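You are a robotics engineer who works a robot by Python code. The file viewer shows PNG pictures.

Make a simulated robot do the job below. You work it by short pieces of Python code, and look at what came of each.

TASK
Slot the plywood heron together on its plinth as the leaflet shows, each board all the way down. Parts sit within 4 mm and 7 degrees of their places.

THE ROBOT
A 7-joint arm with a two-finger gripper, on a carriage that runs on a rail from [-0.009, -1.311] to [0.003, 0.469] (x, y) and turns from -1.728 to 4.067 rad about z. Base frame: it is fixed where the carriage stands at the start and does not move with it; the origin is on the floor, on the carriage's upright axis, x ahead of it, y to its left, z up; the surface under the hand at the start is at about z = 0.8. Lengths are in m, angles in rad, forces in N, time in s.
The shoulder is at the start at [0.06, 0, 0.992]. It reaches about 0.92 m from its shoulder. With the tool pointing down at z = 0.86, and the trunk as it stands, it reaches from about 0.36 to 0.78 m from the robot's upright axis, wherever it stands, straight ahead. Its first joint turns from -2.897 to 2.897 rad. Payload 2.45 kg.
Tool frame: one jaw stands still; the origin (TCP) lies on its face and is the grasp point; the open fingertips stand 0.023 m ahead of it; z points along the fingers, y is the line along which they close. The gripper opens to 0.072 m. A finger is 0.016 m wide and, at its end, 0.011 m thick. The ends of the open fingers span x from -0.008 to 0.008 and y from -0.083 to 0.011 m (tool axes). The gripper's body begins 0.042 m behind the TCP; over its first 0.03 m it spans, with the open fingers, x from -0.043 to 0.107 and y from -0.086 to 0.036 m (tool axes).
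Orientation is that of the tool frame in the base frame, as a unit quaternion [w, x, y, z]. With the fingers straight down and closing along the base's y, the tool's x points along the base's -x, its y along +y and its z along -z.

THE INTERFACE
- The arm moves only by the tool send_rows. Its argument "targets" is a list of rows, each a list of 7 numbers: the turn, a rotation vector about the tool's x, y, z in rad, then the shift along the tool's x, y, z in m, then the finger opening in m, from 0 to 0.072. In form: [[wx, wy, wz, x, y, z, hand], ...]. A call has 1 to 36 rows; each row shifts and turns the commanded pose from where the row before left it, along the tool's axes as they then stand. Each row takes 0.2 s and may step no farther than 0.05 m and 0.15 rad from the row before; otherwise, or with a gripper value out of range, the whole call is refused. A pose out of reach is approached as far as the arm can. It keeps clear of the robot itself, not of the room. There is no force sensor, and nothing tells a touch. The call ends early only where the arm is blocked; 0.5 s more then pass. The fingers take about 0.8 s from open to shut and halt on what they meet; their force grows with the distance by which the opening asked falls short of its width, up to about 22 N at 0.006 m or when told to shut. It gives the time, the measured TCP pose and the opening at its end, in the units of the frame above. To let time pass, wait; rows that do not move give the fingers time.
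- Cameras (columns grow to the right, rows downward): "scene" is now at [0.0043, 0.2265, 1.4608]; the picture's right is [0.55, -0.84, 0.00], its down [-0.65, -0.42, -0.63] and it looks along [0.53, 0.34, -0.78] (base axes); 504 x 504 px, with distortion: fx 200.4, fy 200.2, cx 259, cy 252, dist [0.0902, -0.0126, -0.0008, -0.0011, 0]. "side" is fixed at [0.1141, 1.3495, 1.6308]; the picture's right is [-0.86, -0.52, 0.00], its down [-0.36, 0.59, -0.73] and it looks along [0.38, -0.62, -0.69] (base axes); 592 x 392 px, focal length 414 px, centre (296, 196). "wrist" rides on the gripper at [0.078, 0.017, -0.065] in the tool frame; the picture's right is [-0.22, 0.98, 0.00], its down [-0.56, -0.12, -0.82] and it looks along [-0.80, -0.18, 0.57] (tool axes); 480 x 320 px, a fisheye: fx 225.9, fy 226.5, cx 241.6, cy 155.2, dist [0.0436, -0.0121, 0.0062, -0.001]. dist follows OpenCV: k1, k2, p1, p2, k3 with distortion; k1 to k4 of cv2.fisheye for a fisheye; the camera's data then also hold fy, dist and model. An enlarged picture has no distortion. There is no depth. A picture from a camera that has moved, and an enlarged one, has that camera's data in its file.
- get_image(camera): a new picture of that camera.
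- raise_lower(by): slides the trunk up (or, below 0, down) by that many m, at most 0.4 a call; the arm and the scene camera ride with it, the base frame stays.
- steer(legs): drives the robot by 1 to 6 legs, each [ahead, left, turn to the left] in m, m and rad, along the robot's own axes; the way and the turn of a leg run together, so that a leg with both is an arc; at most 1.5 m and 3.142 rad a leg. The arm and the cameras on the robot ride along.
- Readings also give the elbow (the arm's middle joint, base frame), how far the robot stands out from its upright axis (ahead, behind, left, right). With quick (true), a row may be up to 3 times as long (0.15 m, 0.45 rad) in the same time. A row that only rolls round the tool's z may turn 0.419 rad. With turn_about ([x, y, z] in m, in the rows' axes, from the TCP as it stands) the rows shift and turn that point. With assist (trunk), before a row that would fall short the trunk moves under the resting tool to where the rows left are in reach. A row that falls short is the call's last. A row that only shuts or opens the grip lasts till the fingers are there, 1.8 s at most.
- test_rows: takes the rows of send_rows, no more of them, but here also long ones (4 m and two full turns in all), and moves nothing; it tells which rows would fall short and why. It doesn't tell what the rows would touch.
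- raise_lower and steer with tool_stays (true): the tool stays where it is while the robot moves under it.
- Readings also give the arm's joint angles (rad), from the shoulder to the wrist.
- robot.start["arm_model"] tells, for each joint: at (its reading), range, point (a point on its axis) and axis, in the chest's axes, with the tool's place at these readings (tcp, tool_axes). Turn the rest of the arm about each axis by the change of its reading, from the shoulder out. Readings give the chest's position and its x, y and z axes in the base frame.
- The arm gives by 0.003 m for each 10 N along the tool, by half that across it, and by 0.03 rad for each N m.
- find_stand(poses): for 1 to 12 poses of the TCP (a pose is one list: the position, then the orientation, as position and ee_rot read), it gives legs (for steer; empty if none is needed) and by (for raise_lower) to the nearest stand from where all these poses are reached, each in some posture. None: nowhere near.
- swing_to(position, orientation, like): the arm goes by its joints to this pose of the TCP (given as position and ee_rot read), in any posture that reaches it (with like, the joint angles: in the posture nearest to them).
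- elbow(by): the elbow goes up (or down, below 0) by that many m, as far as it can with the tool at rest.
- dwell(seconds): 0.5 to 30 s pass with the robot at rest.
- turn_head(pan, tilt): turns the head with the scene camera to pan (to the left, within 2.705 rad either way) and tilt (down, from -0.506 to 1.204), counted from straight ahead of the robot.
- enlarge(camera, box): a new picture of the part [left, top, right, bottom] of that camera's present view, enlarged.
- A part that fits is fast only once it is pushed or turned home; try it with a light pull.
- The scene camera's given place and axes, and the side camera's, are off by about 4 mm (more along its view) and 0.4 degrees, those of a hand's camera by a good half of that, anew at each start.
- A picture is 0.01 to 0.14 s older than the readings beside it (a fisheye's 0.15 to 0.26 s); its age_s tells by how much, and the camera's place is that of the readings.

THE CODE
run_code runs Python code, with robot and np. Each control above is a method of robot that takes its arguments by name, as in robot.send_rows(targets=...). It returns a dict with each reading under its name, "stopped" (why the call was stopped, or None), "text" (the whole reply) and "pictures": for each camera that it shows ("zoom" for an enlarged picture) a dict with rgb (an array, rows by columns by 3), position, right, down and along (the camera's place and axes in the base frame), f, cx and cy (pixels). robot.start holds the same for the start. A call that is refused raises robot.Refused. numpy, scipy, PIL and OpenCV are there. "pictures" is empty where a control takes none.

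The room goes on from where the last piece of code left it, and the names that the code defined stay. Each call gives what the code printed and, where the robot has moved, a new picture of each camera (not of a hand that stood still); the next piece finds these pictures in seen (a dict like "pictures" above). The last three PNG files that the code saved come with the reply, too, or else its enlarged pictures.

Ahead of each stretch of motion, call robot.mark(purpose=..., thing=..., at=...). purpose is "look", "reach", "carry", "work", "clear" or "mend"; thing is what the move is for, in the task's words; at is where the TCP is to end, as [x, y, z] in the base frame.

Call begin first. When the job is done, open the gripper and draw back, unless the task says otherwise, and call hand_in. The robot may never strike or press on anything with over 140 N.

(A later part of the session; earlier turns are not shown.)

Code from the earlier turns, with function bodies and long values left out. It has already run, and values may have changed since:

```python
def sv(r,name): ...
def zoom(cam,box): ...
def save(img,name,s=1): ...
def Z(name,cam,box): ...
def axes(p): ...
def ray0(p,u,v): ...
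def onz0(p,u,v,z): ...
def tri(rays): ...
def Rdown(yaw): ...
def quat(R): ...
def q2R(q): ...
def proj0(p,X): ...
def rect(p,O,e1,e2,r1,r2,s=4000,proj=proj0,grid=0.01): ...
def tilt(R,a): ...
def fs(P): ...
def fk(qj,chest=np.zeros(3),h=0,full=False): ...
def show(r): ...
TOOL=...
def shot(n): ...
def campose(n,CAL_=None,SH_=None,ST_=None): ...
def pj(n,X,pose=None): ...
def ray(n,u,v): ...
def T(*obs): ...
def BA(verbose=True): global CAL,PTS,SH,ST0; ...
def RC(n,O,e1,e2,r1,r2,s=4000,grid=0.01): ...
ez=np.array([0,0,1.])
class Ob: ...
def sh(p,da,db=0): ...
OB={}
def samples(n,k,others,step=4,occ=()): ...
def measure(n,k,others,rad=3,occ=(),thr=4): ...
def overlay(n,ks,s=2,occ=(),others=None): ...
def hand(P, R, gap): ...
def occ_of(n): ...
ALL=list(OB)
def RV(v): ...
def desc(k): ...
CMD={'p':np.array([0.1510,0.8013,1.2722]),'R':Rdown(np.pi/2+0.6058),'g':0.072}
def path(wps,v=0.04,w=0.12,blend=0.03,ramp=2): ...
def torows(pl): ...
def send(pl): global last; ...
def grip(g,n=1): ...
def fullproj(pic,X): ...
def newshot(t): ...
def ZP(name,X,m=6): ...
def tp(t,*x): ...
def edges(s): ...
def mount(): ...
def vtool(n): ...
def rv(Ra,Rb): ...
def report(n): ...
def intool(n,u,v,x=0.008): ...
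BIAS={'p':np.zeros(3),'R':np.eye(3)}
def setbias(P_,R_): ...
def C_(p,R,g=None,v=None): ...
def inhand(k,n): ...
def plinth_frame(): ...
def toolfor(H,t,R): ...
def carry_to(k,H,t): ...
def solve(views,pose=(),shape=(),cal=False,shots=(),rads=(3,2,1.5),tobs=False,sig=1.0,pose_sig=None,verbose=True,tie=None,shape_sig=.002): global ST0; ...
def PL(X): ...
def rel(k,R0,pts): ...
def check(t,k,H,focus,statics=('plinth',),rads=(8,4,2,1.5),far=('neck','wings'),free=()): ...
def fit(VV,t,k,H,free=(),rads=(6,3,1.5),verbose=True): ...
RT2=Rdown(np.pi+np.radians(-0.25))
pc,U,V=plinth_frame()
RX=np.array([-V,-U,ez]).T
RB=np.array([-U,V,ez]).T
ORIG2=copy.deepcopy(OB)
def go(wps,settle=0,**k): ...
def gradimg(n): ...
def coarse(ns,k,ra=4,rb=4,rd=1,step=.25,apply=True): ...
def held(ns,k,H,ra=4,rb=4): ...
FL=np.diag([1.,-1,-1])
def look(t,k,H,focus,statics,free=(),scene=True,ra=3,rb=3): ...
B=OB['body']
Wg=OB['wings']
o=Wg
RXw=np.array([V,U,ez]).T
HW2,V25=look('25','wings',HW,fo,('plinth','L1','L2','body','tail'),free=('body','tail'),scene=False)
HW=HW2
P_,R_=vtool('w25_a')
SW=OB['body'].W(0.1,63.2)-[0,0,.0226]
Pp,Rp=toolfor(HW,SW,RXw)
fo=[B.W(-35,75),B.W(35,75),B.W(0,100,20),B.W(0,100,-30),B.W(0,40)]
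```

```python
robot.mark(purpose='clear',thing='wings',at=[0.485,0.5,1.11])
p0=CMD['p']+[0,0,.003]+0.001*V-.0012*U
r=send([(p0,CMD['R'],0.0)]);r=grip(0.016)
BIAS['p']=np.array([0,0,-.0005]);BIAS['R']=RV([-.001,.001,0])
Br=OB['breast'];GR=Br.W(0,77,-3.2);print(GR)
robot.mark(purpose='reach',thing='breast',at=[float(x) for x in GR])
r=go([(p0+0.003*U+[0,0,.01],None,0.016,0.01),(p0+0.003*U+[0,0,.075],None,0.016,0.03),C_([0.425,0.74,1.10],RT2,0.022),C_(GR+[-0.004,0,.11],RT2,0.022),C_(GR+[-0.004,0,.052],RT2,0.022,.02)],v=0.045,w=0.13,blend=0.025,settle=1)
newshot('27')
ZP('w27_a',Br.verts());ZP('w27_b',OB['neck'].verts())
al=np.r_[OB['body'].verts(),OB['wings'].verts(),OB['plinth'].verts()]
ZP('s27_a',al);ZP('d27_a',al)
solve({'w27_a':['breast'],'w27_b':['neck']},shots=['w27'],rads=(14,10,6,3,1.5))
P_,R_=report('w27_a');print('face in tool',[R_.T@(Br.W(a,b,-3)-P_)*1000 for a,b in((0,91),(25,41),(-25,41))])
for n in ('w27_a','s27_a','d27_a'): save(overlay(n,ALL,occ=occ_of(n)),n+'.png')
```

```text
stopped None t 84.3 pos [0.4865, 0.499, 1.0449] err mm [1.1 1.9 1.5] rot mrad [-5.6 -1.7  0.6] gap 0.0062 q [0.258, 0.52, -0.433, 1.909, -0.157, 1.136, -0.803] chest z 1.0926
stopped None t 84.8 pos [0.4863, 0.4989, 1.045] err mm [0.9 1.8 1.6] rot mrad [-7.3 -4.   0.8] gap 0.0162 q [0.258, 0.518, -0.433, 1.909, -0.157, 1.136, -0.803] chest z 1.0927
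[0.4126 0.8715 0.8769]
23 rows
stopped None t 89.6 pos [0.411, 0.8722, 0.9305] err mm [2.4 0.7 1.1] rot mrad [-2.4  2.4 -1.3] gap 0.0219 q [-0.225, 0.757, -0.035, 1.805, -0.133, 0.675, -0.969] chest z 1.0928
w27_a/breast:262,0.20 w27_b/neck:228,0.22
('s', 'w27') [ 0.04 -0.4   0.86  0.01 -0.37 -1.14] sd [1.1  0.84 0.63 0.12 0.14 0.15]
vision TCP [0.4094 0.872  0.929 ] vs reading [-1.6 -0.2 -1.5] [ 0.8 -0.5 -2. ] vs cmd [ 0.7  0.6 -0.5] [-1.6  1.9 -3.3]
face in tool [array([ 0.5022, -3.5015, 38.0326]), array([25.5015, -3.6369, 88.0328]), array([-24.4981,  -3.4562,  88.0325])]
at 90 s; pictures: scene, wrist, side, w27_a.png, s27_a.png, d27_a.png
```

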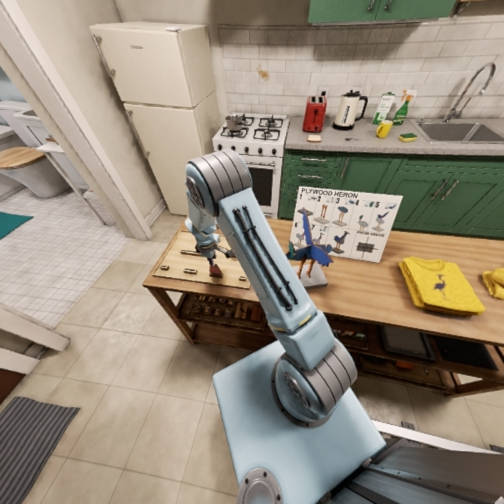

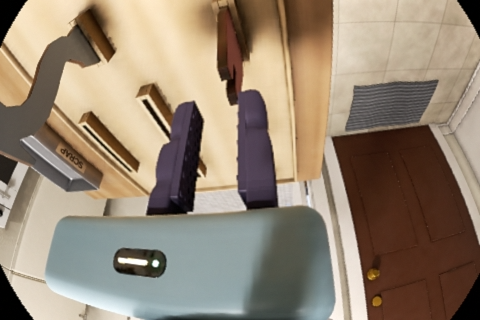

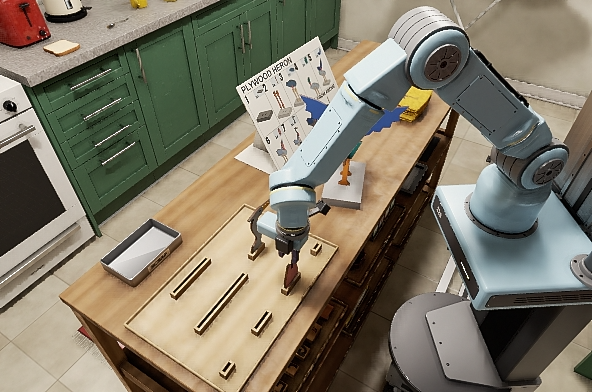

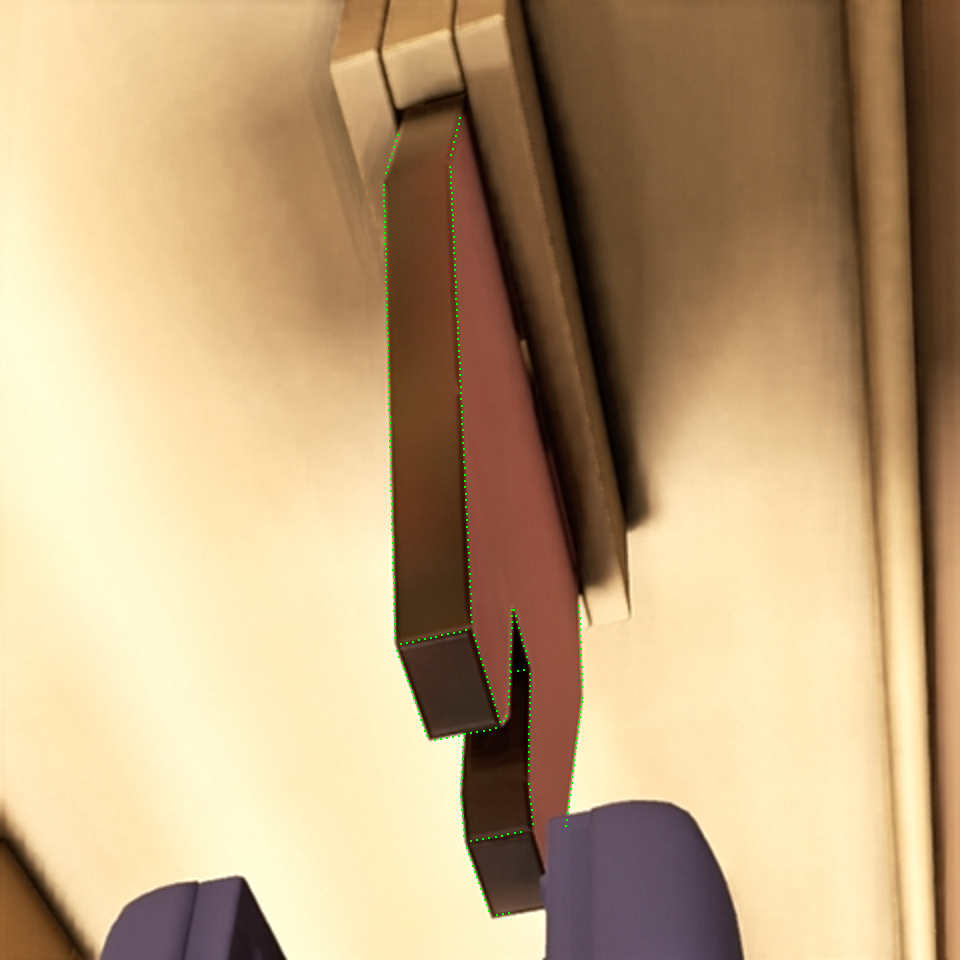

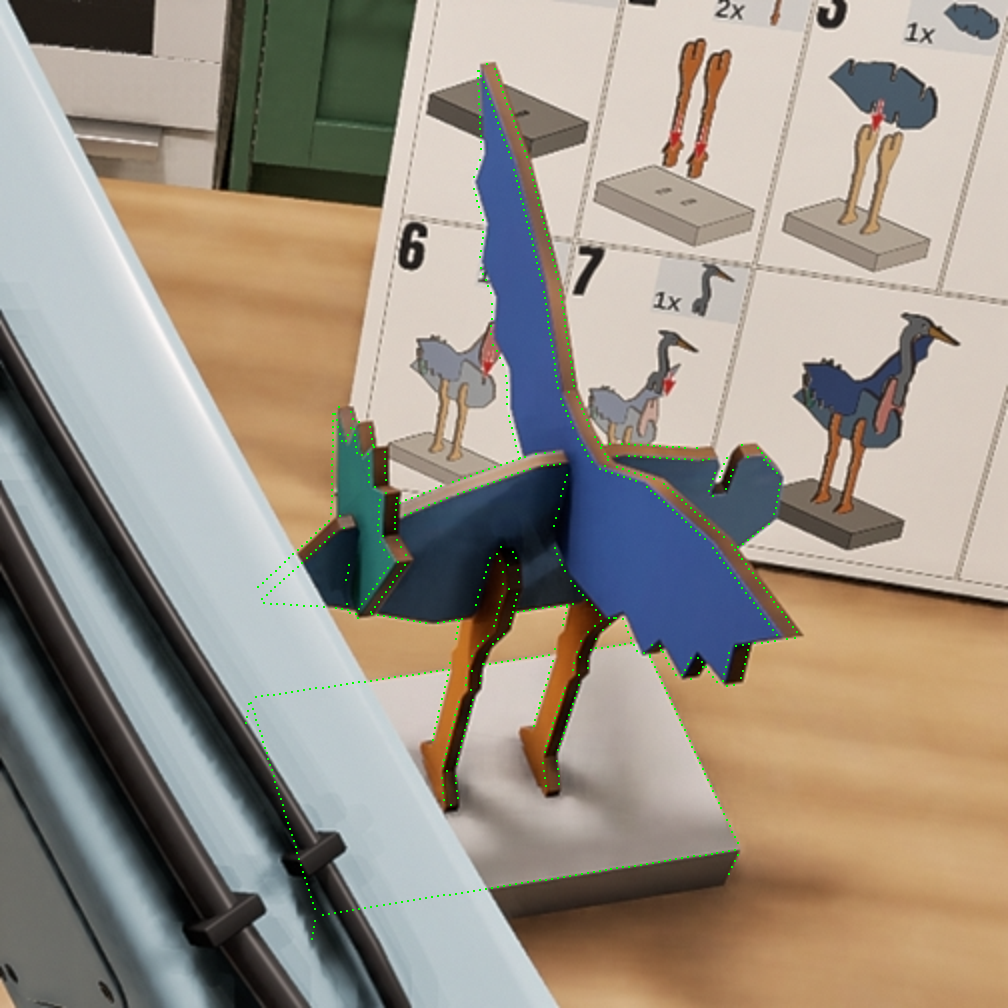

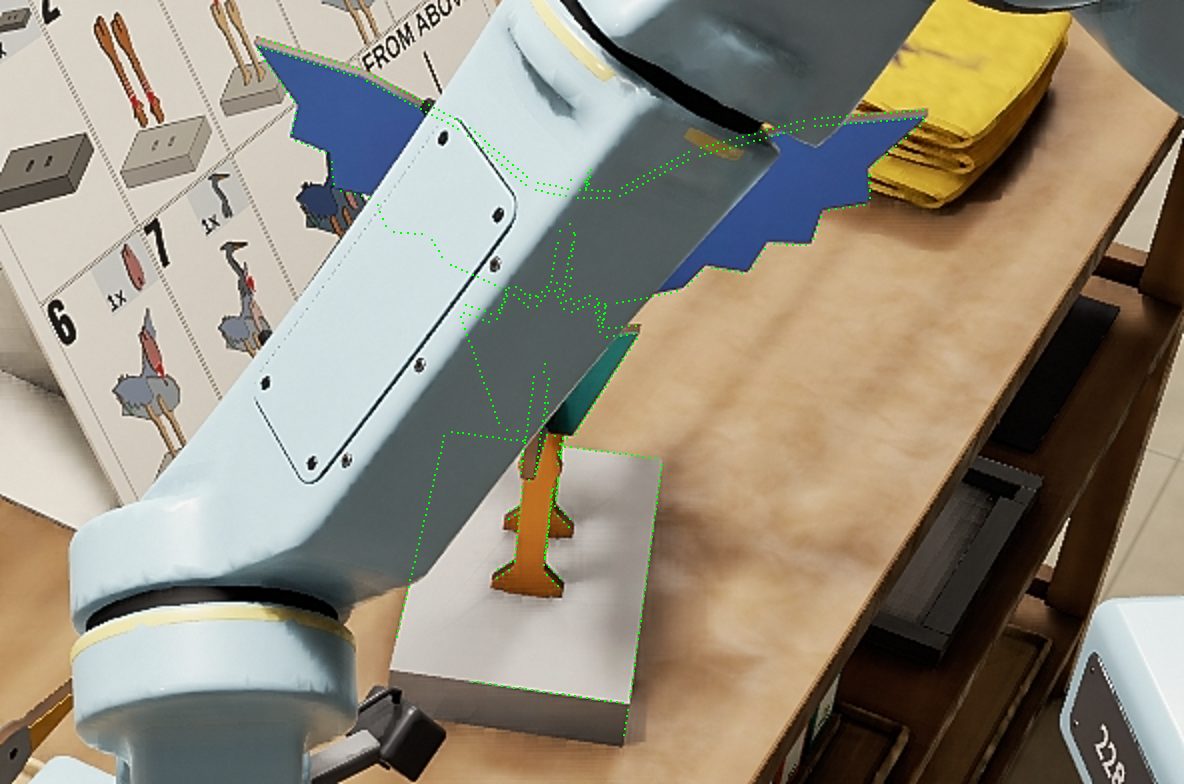

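```python
NOM={'L1':(RX,pc-.0219*U+[0,0,.0008]),'L2':(RX,pc+.0221*U+[0,0,.0008]),'body':(RB,pc+.0002*U+[0,0,.1120]),'tail':(RX,pc+.0752*U+[0,0,.1367]),'wings':(RXw,pc+.0002*U+[0,0,.1526])}
def reset(ks):
    for k in ks: OB[k].R=NOM[k][0].copy();OB[k].t=NOM[k][1].copy()
reset(NOM)
solve({'s27_a':['plinth']},shots=['s27'],verbose=False)
ps={k:[.01]*3+[.0005]*3 for k in NOM}
solve({'s27_a':list(ps)},pose=list(ps),pose_sig=ps,rads=(3,1.5),verbose=False)
rel('body',RB,[(-75,46.2),(0,63.2),(58.3,55)]);rel('tail',RX,[(0,21.5)]);rel('wings',RXw,[(0,22.6)])
setbias(P_,R_)
r=go([C_(GR+[-.0015,0,.025],RT2,0.018),C_(GR,RT2,0.018)],v=0.018)
r=grip(0.0)
newshot('28');ZP('w28_a',Br.verts())
HR=(TOOL['28'][1].T@(Br.t-TOOL['28'][0]),TOOL['28'][1].T@Br.R);print(HR[0]);HR[0][1]=-.003
HR=held(['w28_a'],'breast',HR)
save(overlay('w28_a',ALL,occ=occ_of('w28_a')),'a.png')
```

```text
body rot about U,V,z (mrad) [ 1.9 -1.2 -2. ] pts [[75.44, 0.25, 158.04], [0.46, 0.13, 175.13], [-57.85, -0.0, 167.0]]
tail rot about U,V,z (mrad) [ 1.2 -0.3 -3. ] pts [[75.58, 0.28, 158.26]]
wings rot about U,V,z (mrad) [ 1.   0.  -0.3] pts [[0.3, 0.06, 175.18]]
5 rows
stopped None t 91.0 pos [0.4138, 0.8721, 0.8764] err mm [ 1.9  1.2 -1. ] rot mrad [-3.   3.3 -4.6] gap 0.0179 q [-0.211, 0.864, -0.024, 1.792, -0.106, 0.564, -0.941] chest z 1.0928
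stopped None t 91.5 pos [0.4136, 0.8722, 0.8766] err mm [ 1.7  1.3 -0.8] rot mrad [-4.4  1.9  2.5] gap 0.006 q [-0.209, 0.864, -0.023, 1.792, -0.108, 0.564, -0.948] chest z 1.0928
[ 0.0006 -0.0022  0.0767]
coarse [-1.   0.5  1. ]
w28_a/breast:183,0.20
('p', 'breast') [ 2.37 -8.4   1.46  0.67  0.13 -0.15] sd [2.69 8.28 3.76 0.7  0.28 0.49]
breast in hand [ 0.27 -3.64 75.81] 
 [[ 1.      0.004  -0.0062]
 [ 0.004  -1.      0.0023]
 [-0.0062 -0.0023 -1.    ]]
at 92 s; pictures: scene, wrist, side, a.png
```

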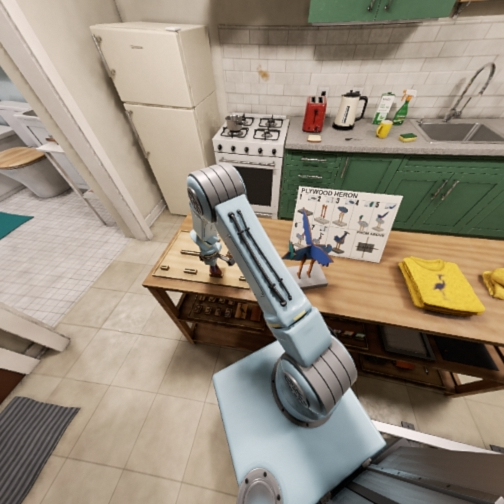

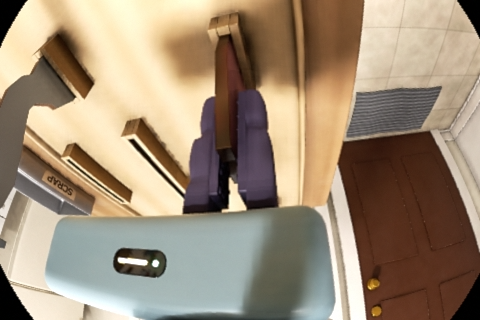

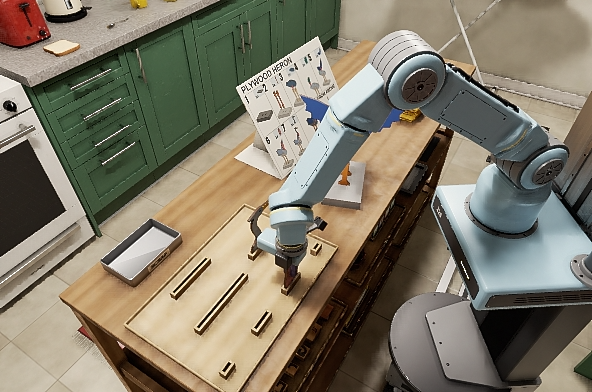

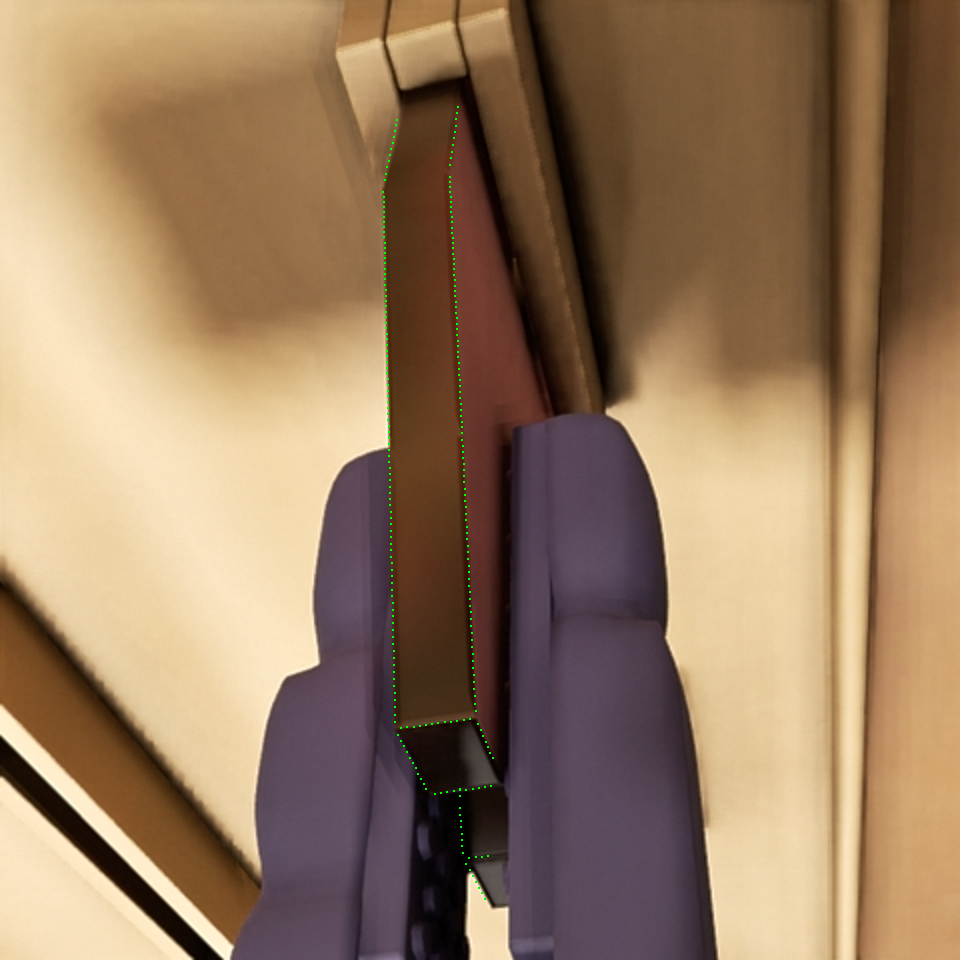

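```python
robot.mark(purpose='carry',thing='breast',at=[0.485,0.435,1.046])
r=go([(CMD['p']+[0,0,.027],None,None,.009),(CMD['p']+[0,0,.055],None,None,.018)],ramp=1,blend=0,settle=1)
HR=(np.array([.0005,-.003,.0762]),FL)
newshot('29');carry_to('breast',HR,'29');o=Br;o.zmin=o.t[2]+.025
ZP('w29_a',o.verts());ZP('d29_a',o.verts());ZP('s29_a',o.verts())
print(coarse(['d29_a','s29_a'],'breast',4,5,3,.5));solve({'d29_a':['breast'],'s29_a':['breast']},pose=['breast'],pose_sig={'breast':[.004]*3+[.003]*3})
save(np.hstack([RC(n,o.W(0,0,-3),o.R[:,0],o.R[:,2],(-.04,.04),(-.005,.095),7000) for n in('s29_a','d29_a')]),'b.png')
```

```text
7 rows
stopped None t 93.2 pos [0.4132, 0.8731, 0.9322] err mm [ 1.3  2.2 -0.2] rot mrad [-4.4  1.9  2.5] gap 0.006 q [-0.213, 0.756, -0.024, 1.792, -0.15, 0.691, -0.974] chest z 1.0927
[ 0.5  0.  -0.5]
d29_a/breast:56,0.13 s29_a/breast:49,0.15
('p', 'breast') [ 1.41  1.05  0.66 -0.41 -0.08  0.88] sd [3.17 3.33 3.7  0.2  0.19 0.49]
at 93 s; pictures: scene, wrist, side, b.png
```

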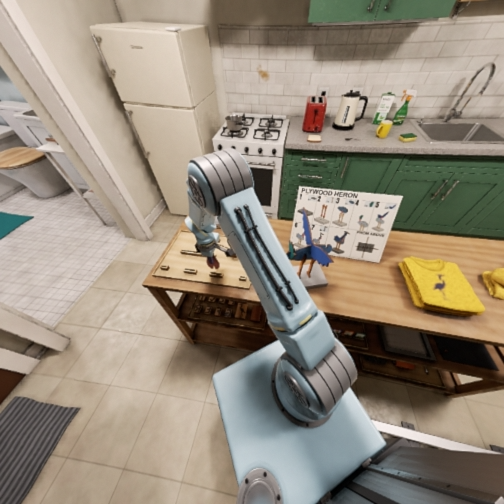

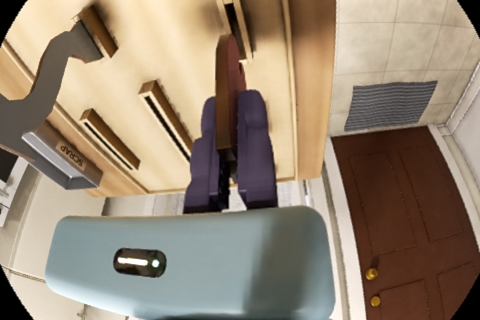

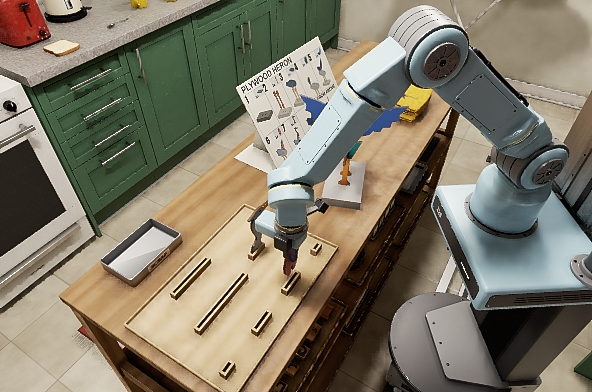

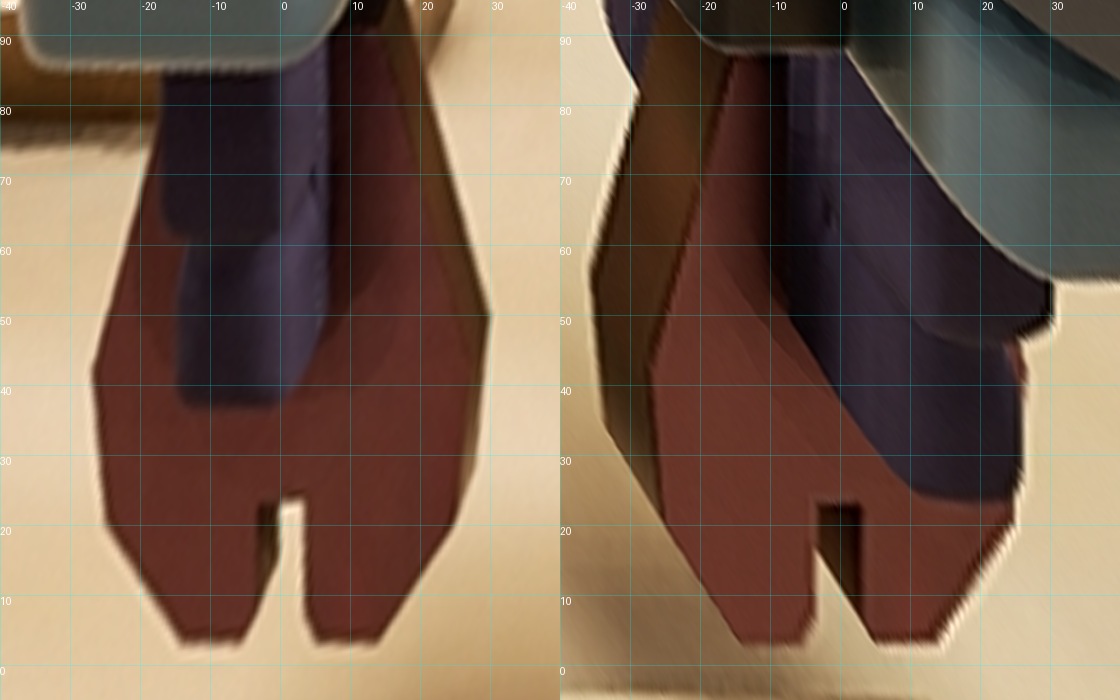

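```python
o=Br;o.v=np.r_[o.v[:5],np.array([(25,20.5),(14,3),(5.4,3),(3.3,7.5),(3.3,23.5)])/1000];o.zmin=None
solve({'d29_a':['breast'],'s29_a':['breast']},pose=['breast'],shape=['breast'],shape_sig={'breast':np.r_[np.full((5,2),.0002),np.full((5,2),.0007)]},pose_sig={'breast':[.004]*3+[.001]*3},rads=(2,1.5),verbose=False);print(np.round(o.v*1000,1).tolist())
HR=held(['w29_a'],'breast',HR,2,2)
SR=OB['body'].W(58.3,55)-[0,0,o.v[-1,1]]
Pp,Rp=toolfor(HR,SR,RX);print(Pp)
BIAS['p']=np.array([.001,.0003,0]);BIAS['R']=RV([-.003,-.002,.002])
robot.mark(purpose='carry',thing='breast',at=[float(x) for x in Pp])
r=go([([0.414,0.83,1.06],None),C_([0.42,0.64,1.16],Rp),C_(Pp+[0,0,.115],Rp),C_(Pp+[0,0,.046],Rp,None,0.02)],v=0.045,w=0.13,blend=0.025,settle=1)
fo=[B.W(30,75),B.W(85,60),B.W(58,120,20),B.W(58,120,-20),B.W(58,45)]
HR,V30=look('30','breast',HR,fo,('plinth','L1','L2','body','wings'),free=('body','wings'),scene=False)
rel('breast',RX,[(0,3),(0,23.5)]);rel('body',RB,[(58.3,75),(58.3,55)])
for n in ('w30_c','d30_b','s30_a'): save(overlay(n,ALL,occ=occ_of(n)),n+'.png')
```

```text
[[3.2, 71.0], [3.4, 86.5], [5.2, 91.1], [13.8, 91.0], [26.9, 41.4], [24.9, 20.1], [14.0, 3.0], [5.3, 3.0], [3.4, 7.5], [3.3, 23.3]]
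coarse [0.   0.   1.25]
w29_a/breast:263,0.18
('p', 'breast') [ 0.16  0.7   1.35 -0.13  0.06 -0.18] sd [1.25 3.81 2.19 0.16 0.07 0.32]
breast in hand [ 0.37 -3.06 75.13] 
 [[ 1.     -0.0014  0.0007]
 [-0.0014 -1.      0.0002]
 [ 0.0007 -0.0002 -1.    ]]
[0.4849 0.4354 1.0445]
24 rows
stopped None t 98.3 pos [0.4842, 0.4363, 1.0909] err mm [0.3 1.2 0.4] rot mrad [-2.6 -4.7  5. ] gap 0.006 q [0.346, 0.375, -0.515, 1.97, -0.023, 0.997, -0.991] chest z 1.0926
coarse [0. 0. 0.]
w30_a/breast:341,0.22 w30_c/breast:320,0.20
('p', 'breast') [-0.19 -0.38  0.68 -0.   -0.01 -0.07] sd [0.68 2.05 1.06 0.09 0.03 0.19]
breast in hand [ 0.37 -3.04 75.2 ] 
 [[ 1.     -0.002   0.0003]
 [-0.002  -1.     -0.    ]
 [ 0.0003  0.     -1.    ]]
w30_a/breast:341,0.24 w30_a/body:200,0.19 w30_b/breast:183,0.22 w30_b/plinth:29,0.06 w30_b/L1:75,0.21 w30_b/L2:4,0.20 w30_b/body:247,0.38 w30_b/wings:319,0.25 w30_c/breast:323,0.22 w30_c/body:162,0.19 d30_a/plinth:242,0.11 d30_a/L1:51,0.42 d30_a/L2:113,0.32 d30_a/body:52,0.45 d30_b/breast:188,0.35 d30_b/body:67,0.31 d30_b/wings:400,0.24 d30_c/breast:180,0.35 d30_c/L1:11,0.51 d30_c/body:78,0.29 d30_c/wings:459,0.22
('s', 'w30') [-1.29 -0.31 -0.32 -1.23  0.52  0.93] sd [0.82 0.8  0.72 0.2  0.12 0.16]
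('p', 'breast') [-0.26  3.18 -0.02  0.16  0.14  0.17] sd [0.95 1.12 1.28 0.06 0.11 0.1 ]
('p', 'body') [ 1.45  3.82  0.81  0.06  0.04 -0.09] sd [1.17 1.44 0.63 0.13 0.09 0.12]
('p', 'wings') [ 4.96 -1.54 -0.67  0.13  0.18 -0.15] sd [1.04 0.59 1.   0.05 0.12 0.08]
vision TCP [0.4848 0.4343 1.0904] vs reading [ 0.6 -2.  -0.5] [ 1.6 -1.4 -1. ] vs cmd [ 0.9 -0.8 -0.1] [-0.9 -6.1  4. ]
breast in hand [ 0.37 -3.02 75.08] 
 [[ 1.     -0.0022  0.0024]
 [-0.0022 -1.      0.0004]
 [ 0.0024 -0.0004 -1.    ]]
breast rot about U,V,z (mrad) [-6.3  0.3  2.8] pts [[-58.77, -0.11, 192.64], [-58.78, -0.24, 213.14]]
body rot about U,V,z (mrad) [ 0.4  2.6 -1.2] pts [[-58.17, 0.01, 186.69], [-58.12, 0.0, 166.69]]
at 98 s; pictures: scene, wrist, side, w30_c.png, d30_b.png, s30_a.png
```

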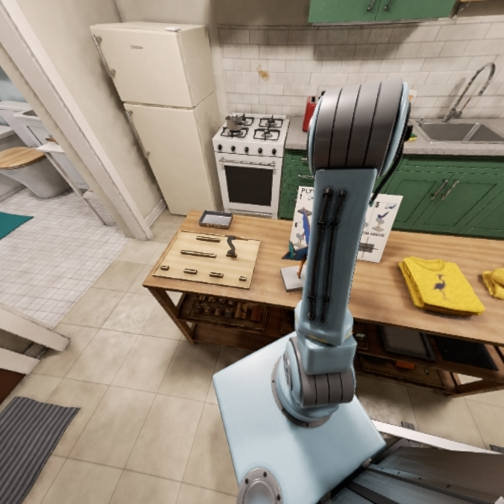

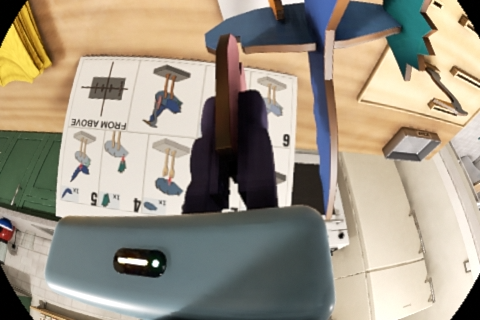

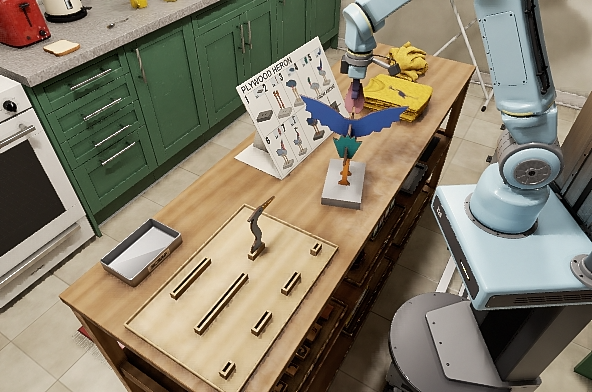

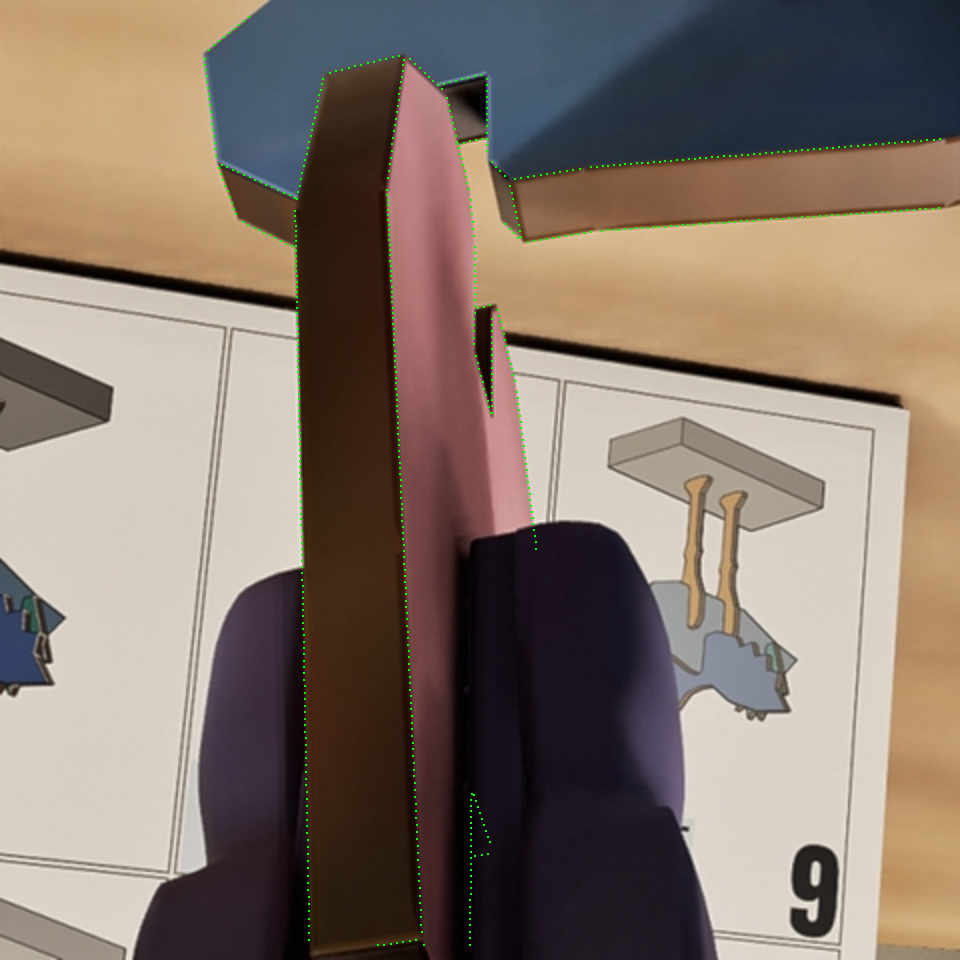

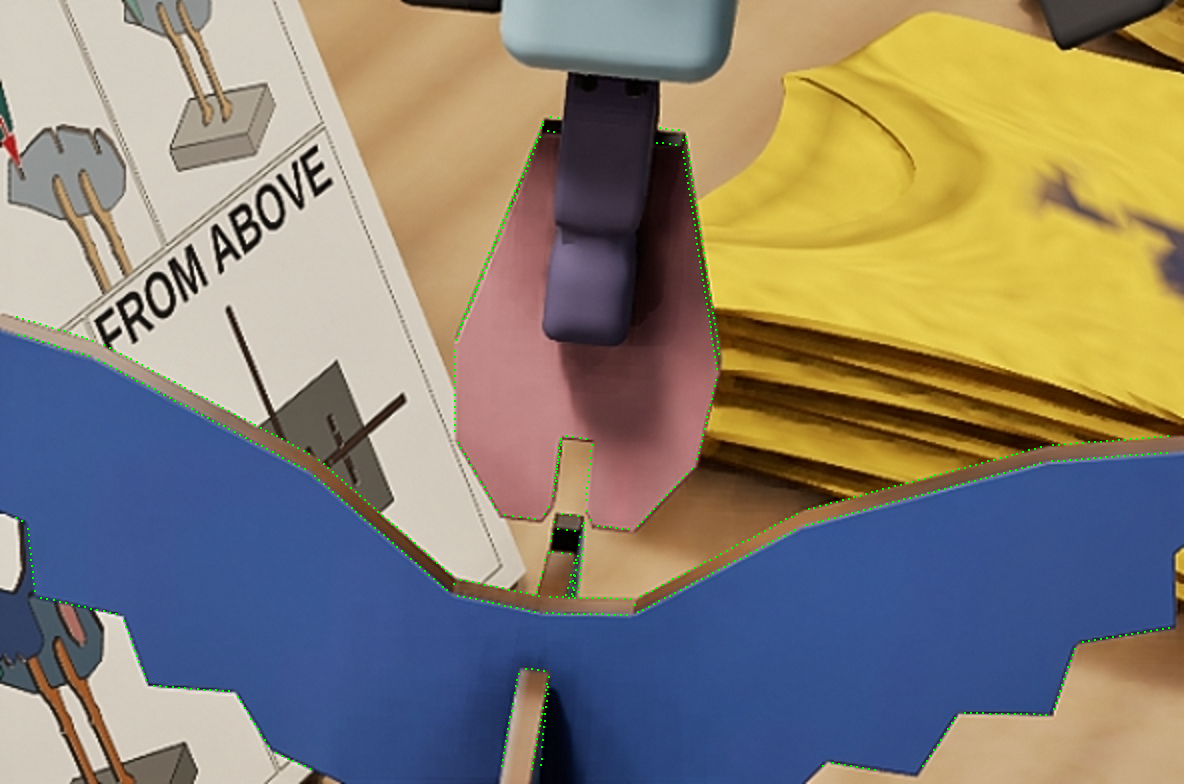

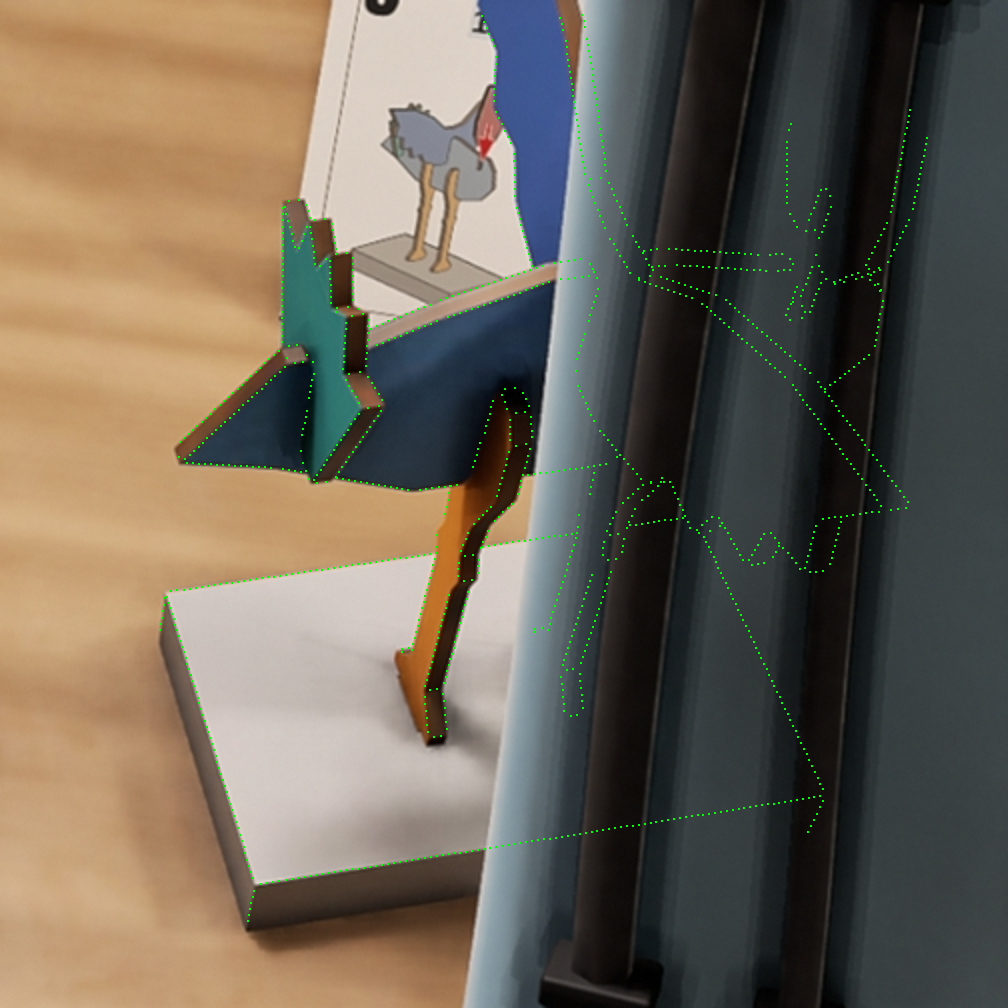

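```python
P_,R_=vtool('w30_a');setbias(P_,R_)
SR=OB['body'].W(58.3,55)-[0,0,.0233]-.0002*U
Pp,Rp=toolfor(HR,SR,RX)
robot.mark(purpose='work',thing='breast',at=[float(x) for x in Pp])
r=go([C_(Pp+[0,0,.041],Rp,None,0.005),C_(Pp+[0,0,.016],Rp,None,0.0075),C_(Pp-.0002*V,Rp,None,.006),C_(Pp+[0,0,-.0025]-.0005*V,Rp,None,.003)],ramp=0,blend=0,settle=1)
fo=[B.W(30,75),B.W(85,60),B.W(58,100,20),B.W(58,100,-20),B.W(58,25)]
HRb,V31=look('31','breast',HR,fo,('plinth','L1','L2','body','wings'),free=('body','wings','L1','L2'),scene=False)
rel('breast',RX,[(0,3),(0,23.3)]);rel('body',RB,[(58.3,55),(-22,21.5),(22,21.5)])
for k in('L1','L2'): rel(k,RX,[(0,0),(0,132.6)])
for n in ('w31_c','d31_b'): save(overlay(n,ALL,occ=occ_of(n)),n+'.png')
```

```text
9 rows
stopped None t 100.1 pos [0.4847, 0.4369, 1.0456] err mm [0.9 1.3 3.8] rot mrad [ 0.4 -2.3 -2. ] gap 0.006 q [0.379, 0.45, -0.48, 2.023, 0.075, 0.862, -0.993] chest z 1.0927
coarse [0. 0. 0.]
w31_a/breast:282,0.18 w31_c/breast:282,0.18
('p', 'breast') [ 0.65  2.97  2.2  -0.31  0.03  0.1 ] sd [1.26 5.1  2.83 0.31 0.1  0.26]
breast in hand [ 0.06 -3.05 74.97] 
 [[ 1.     -0.0044  0.0053]
 [-0.0044 -1.      0.0011]
 [ 0.0053 -0.0011 -1.    ]]
w31_a/breast:285,0.19 w31_a/body:190,0.20 w31_b/breast:126,0.22 w31_b/plinth:36,0.05 w31_b/L1:97,0.19 w31_b/L2:39,0.25 w31_b/body:214,0.35 w31_b/wings:206,0.33 w31_c/breast:285,0.19 w31_c/body:188,0.20 d31_a/plinth:241,0.11 d31_a/L1:52,0.25 d31_a/L2:105,0.32 d31_a/body:52,0.31 d31_b/breast:107,0.40 d31_b/L1:12,0.25 d31_b/body:53,0.27 d31_b/wings:461,0.22 d31_c/breast:104,0.41 d31_c/L1:12,0.17 d31_c/body:50,0.29 d31_c/wings:461,0.23
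('s', 'w31') [0.44 0.28 0.27 0.06 1.08 1.62] sd [0.92 0.97 0.84 0.3  0.15 0.22]
('p', 'breast') [-0.32 -1.68 -3.46  0.46 -0.04  0.27] sd [1.29 2.18 3.31 0.14 0.23 0.19]
('p', 'body') [  1.19   0.76 -14.42  -0.21  -0.04   0.45] sd [1.23 1.7  0.82 0.22 0.1  0.19]
('p', 'wings') [11.58 -0.92 -5.6  -0.13  0.67  0.52] sd [1.08 0.73 1.36 0.05 0.22 0.15]
('p', 'L1') [ 1.64  2.64  3.03  0.3  -0.02 -0.27] sd [2.1  1.22 7.35 0.11 0.26 0.29]
('p', 'L2') [-0.93 -3.13  2.05 -0.04 -0.11  0.11] sd [5.47 2.42 8.23 0.12 0.35 0.29]
vision TCP [0.4839 0.4352 1.0453] vs reading [-0.8 -1.7 -0.3] [ 0.2 -1.7  0.5] vs cmd [ 0.1 -0.4  3.6] [ 0.6 -4.  -1.6]
breast in hand [-0.01 -3.07 75.17] 
 [[ 1.     -0.0044  0.0036]
 [-0.0044 -1.      0.0005]
 [ 0.0036 -0.0006 -1.    ]]
breast rot about U,V,z (mrad) [ 0.3  2.  -3.3] pts [[-57.58, -0.9, 147.46], [-57.63, -0.89, 167.76]]
body rot about U,V,z (mrad) [ -0.8   3.4 -15.6] pts [[-57.95, -0.95, 167.09], [22.46, 0.34, 133.87], [-21.54, -0.35, 133.72]]
L1 rot about U,V,z (mrad) [-2.5 -1.   2.8] pts [[-22.05, -0.38, 0.53], [-21.91, -0.72, 133.13]]
L2 rot about U,V,z (mrad) [3.4 0.1 1.3] pts [[22.15, -0.01, 0.89], [22.13, 0.44, 133.49]]
at 100 s; pictures: scene, wrist, side, w31_c.png, d31_b.png
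```

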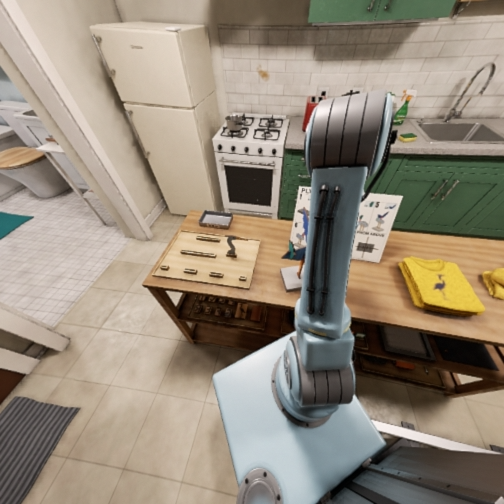

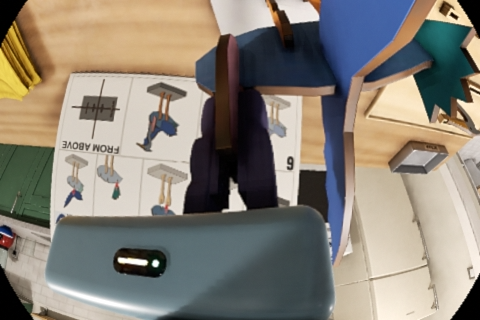

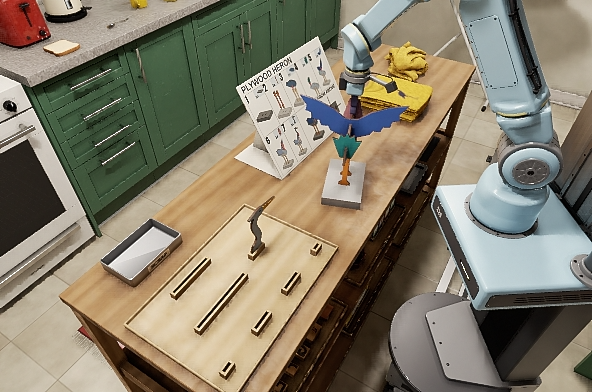

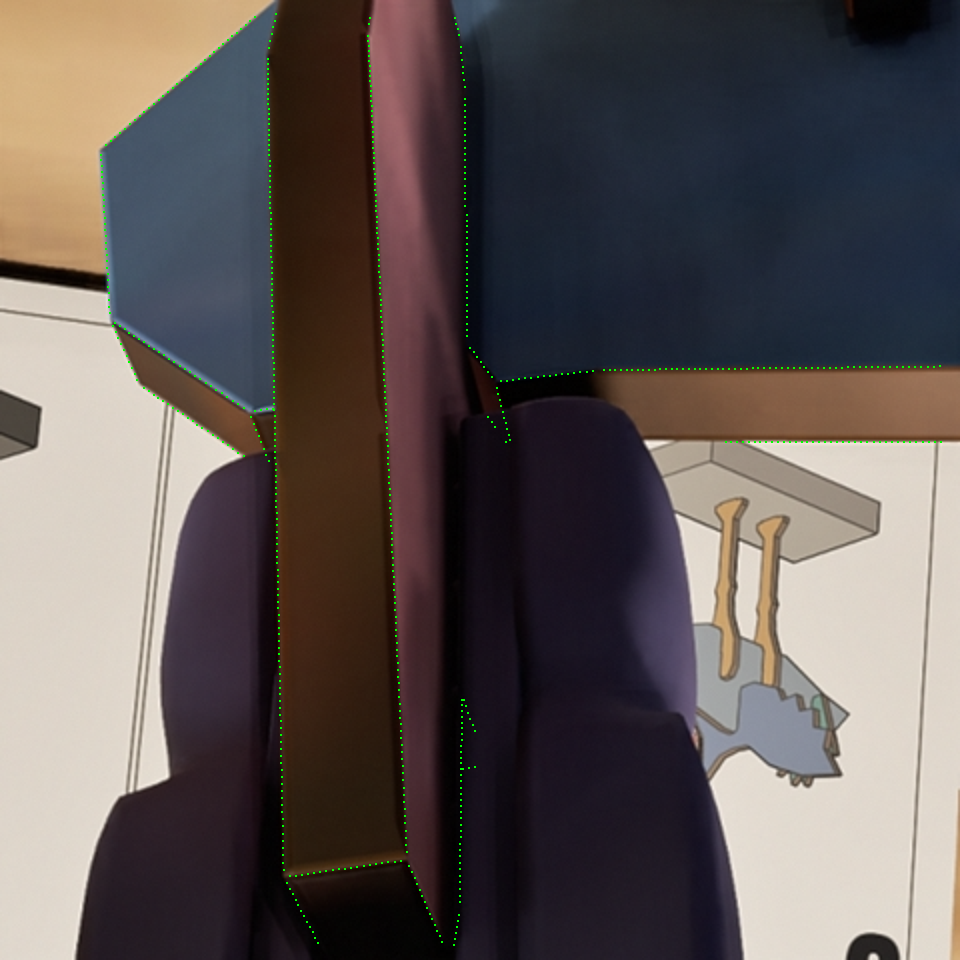

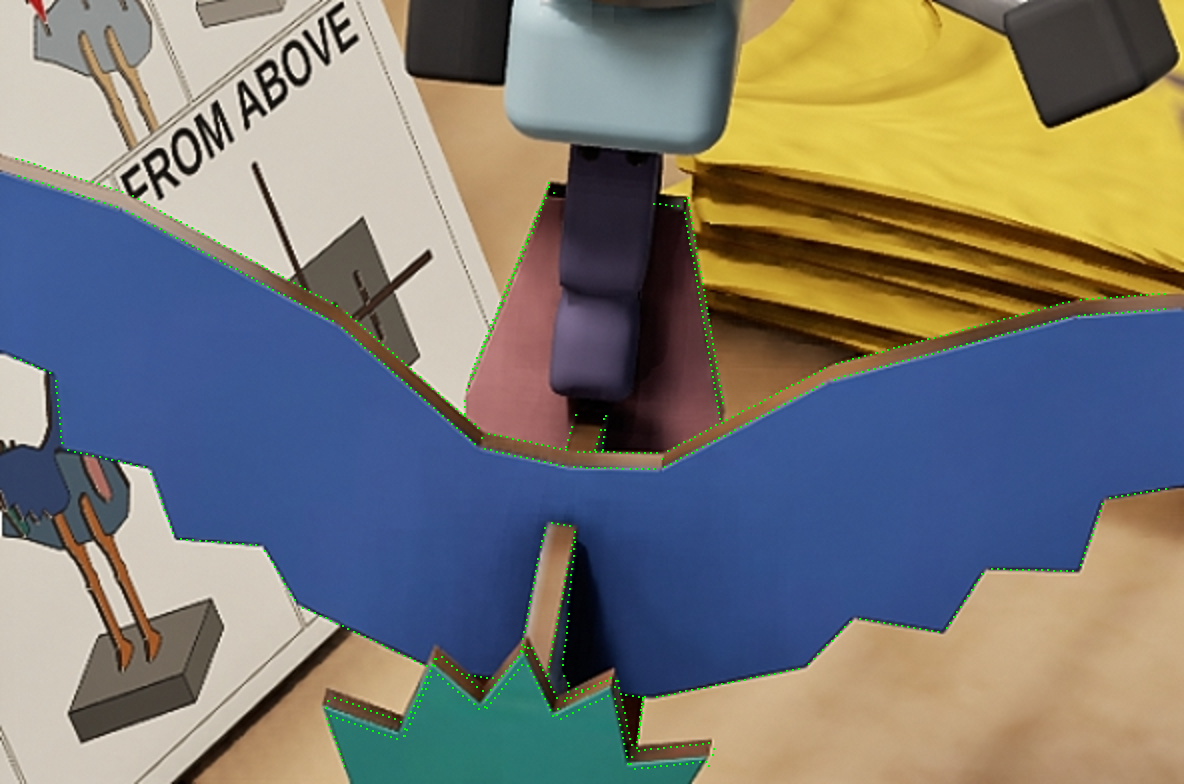

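```python
robot.mark(purpose='clear',thing='breast',at=[0.484,0.438,1.13])
p0=CMD['p']+[0,0,.0035]+0.0012*V-.0004*U
r=send([(p0,CMD['R'],0.0)]);r=grip(0.016)
BIAS['p']=np.array([0.0003,0.0005,-.0005]);BIAS['R']=RV([-.002,.001,-.001])
N=OB['neck'];GN=N.W(3,138,-3.2);print(GN)
robot.mark(purpose='reach',thing='neck',at=[float(x) for x in GN])
r=go([(p0+0.002*U+[0,0,.01],None,0.016,0.01),(p0+0.002*U+[0,0,.095],None,0.016,0.03),C_([0.475,0.62,1.13],Rdown(np.radians(145)),0.02),C_(GN+[-0.004,0,.11],RT2,0.022),C_(GN+[-0.004,0,.046],RT2,0.022,.02)],v=0.045,w=0.13,blend=0.025,settle=1)
newshot('32')
ZP('w32_a',np.array([N.W(-20,140),N.W(40,140),N.W(-20,20),N.W(25,20)]))
al=np.r_[OB['body'].verts(),OB['wings'].verts(),OB['plinth'].verts()]
ZP('s32_a',al);ZP('d32_a',al);ZP('d32_b',N.verts())
solve({'w32_a':['neck']},shots=['w32'],rads=(14,10,6,3,1.5))
P_,R_=report('w32_a');print('face in tool',[R_.T@(N.W(a,b,-3)-P_)*1000 for a,b in((3,145),(0,25),(80,130))])
for n in ('w32_a','s32_a','d32_a'): save(overlay(n,ALL,occ=occ_of(n)),n+'.png')
```

```text
stopped None t 100.6 pos [0.4847, 0.4378, 1.0478] err mm [-0.3  2.2  2.5] rot mrad [-1.9 -0.6 -0. ] gap 0.006 q [0.374, 0.449, -0.482, 2.019, 0.068, 0.871, -0.99] chest z 1.0926
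stopped None t 101.2 pos [0.4847, 0.4377, 1.0478] err mm [-0.3  2.1  2.5] rot mrad [-1.9 -0.6 -0. ] gap 0.0161 q [0.375, 0.449, -0.482, 2.019, 0.068, 0.871, -0.99] chest z 1.0926
[0.5377 0.8308 0.9383]
21 rows
stopped None t 105.6 pos [0.5342, 0.8312, 0.9858] err mm [0.8 0.9 1. ] rot mrad [-4.8 -4.6 -3.7] gap 0.022 q [-0.054, 0.789, -0.093, 1.497, -0.187, 1.0, -1.288] chest z 1.0922
w32_a/neck:430,0.37
('s', 'w32') [ 0.32 -1.67  0.23 -0.87 -2.02 -0.48] sd [1.13 0.74 0.8  0.13 0.25 0.44]
vision TCP [0.5343 0.8316 0.9855] vs reading [ 0.1  0.4 -0.3] [1.8 0.3 1.3] vs cmd [0.9 1.3 0.7] [-3.1 -4.3 -2.4]
face in tool [array([ 0.7913, -3.3929, 40.2451]), array([ -2.8233,  -2.8488, 160.2269]), array([77.7132, -3.5032, 55.6399])]
at 106 s; pictures: scene, wrist, side, w32_a.png, s32_a.png, d32_a.png
```

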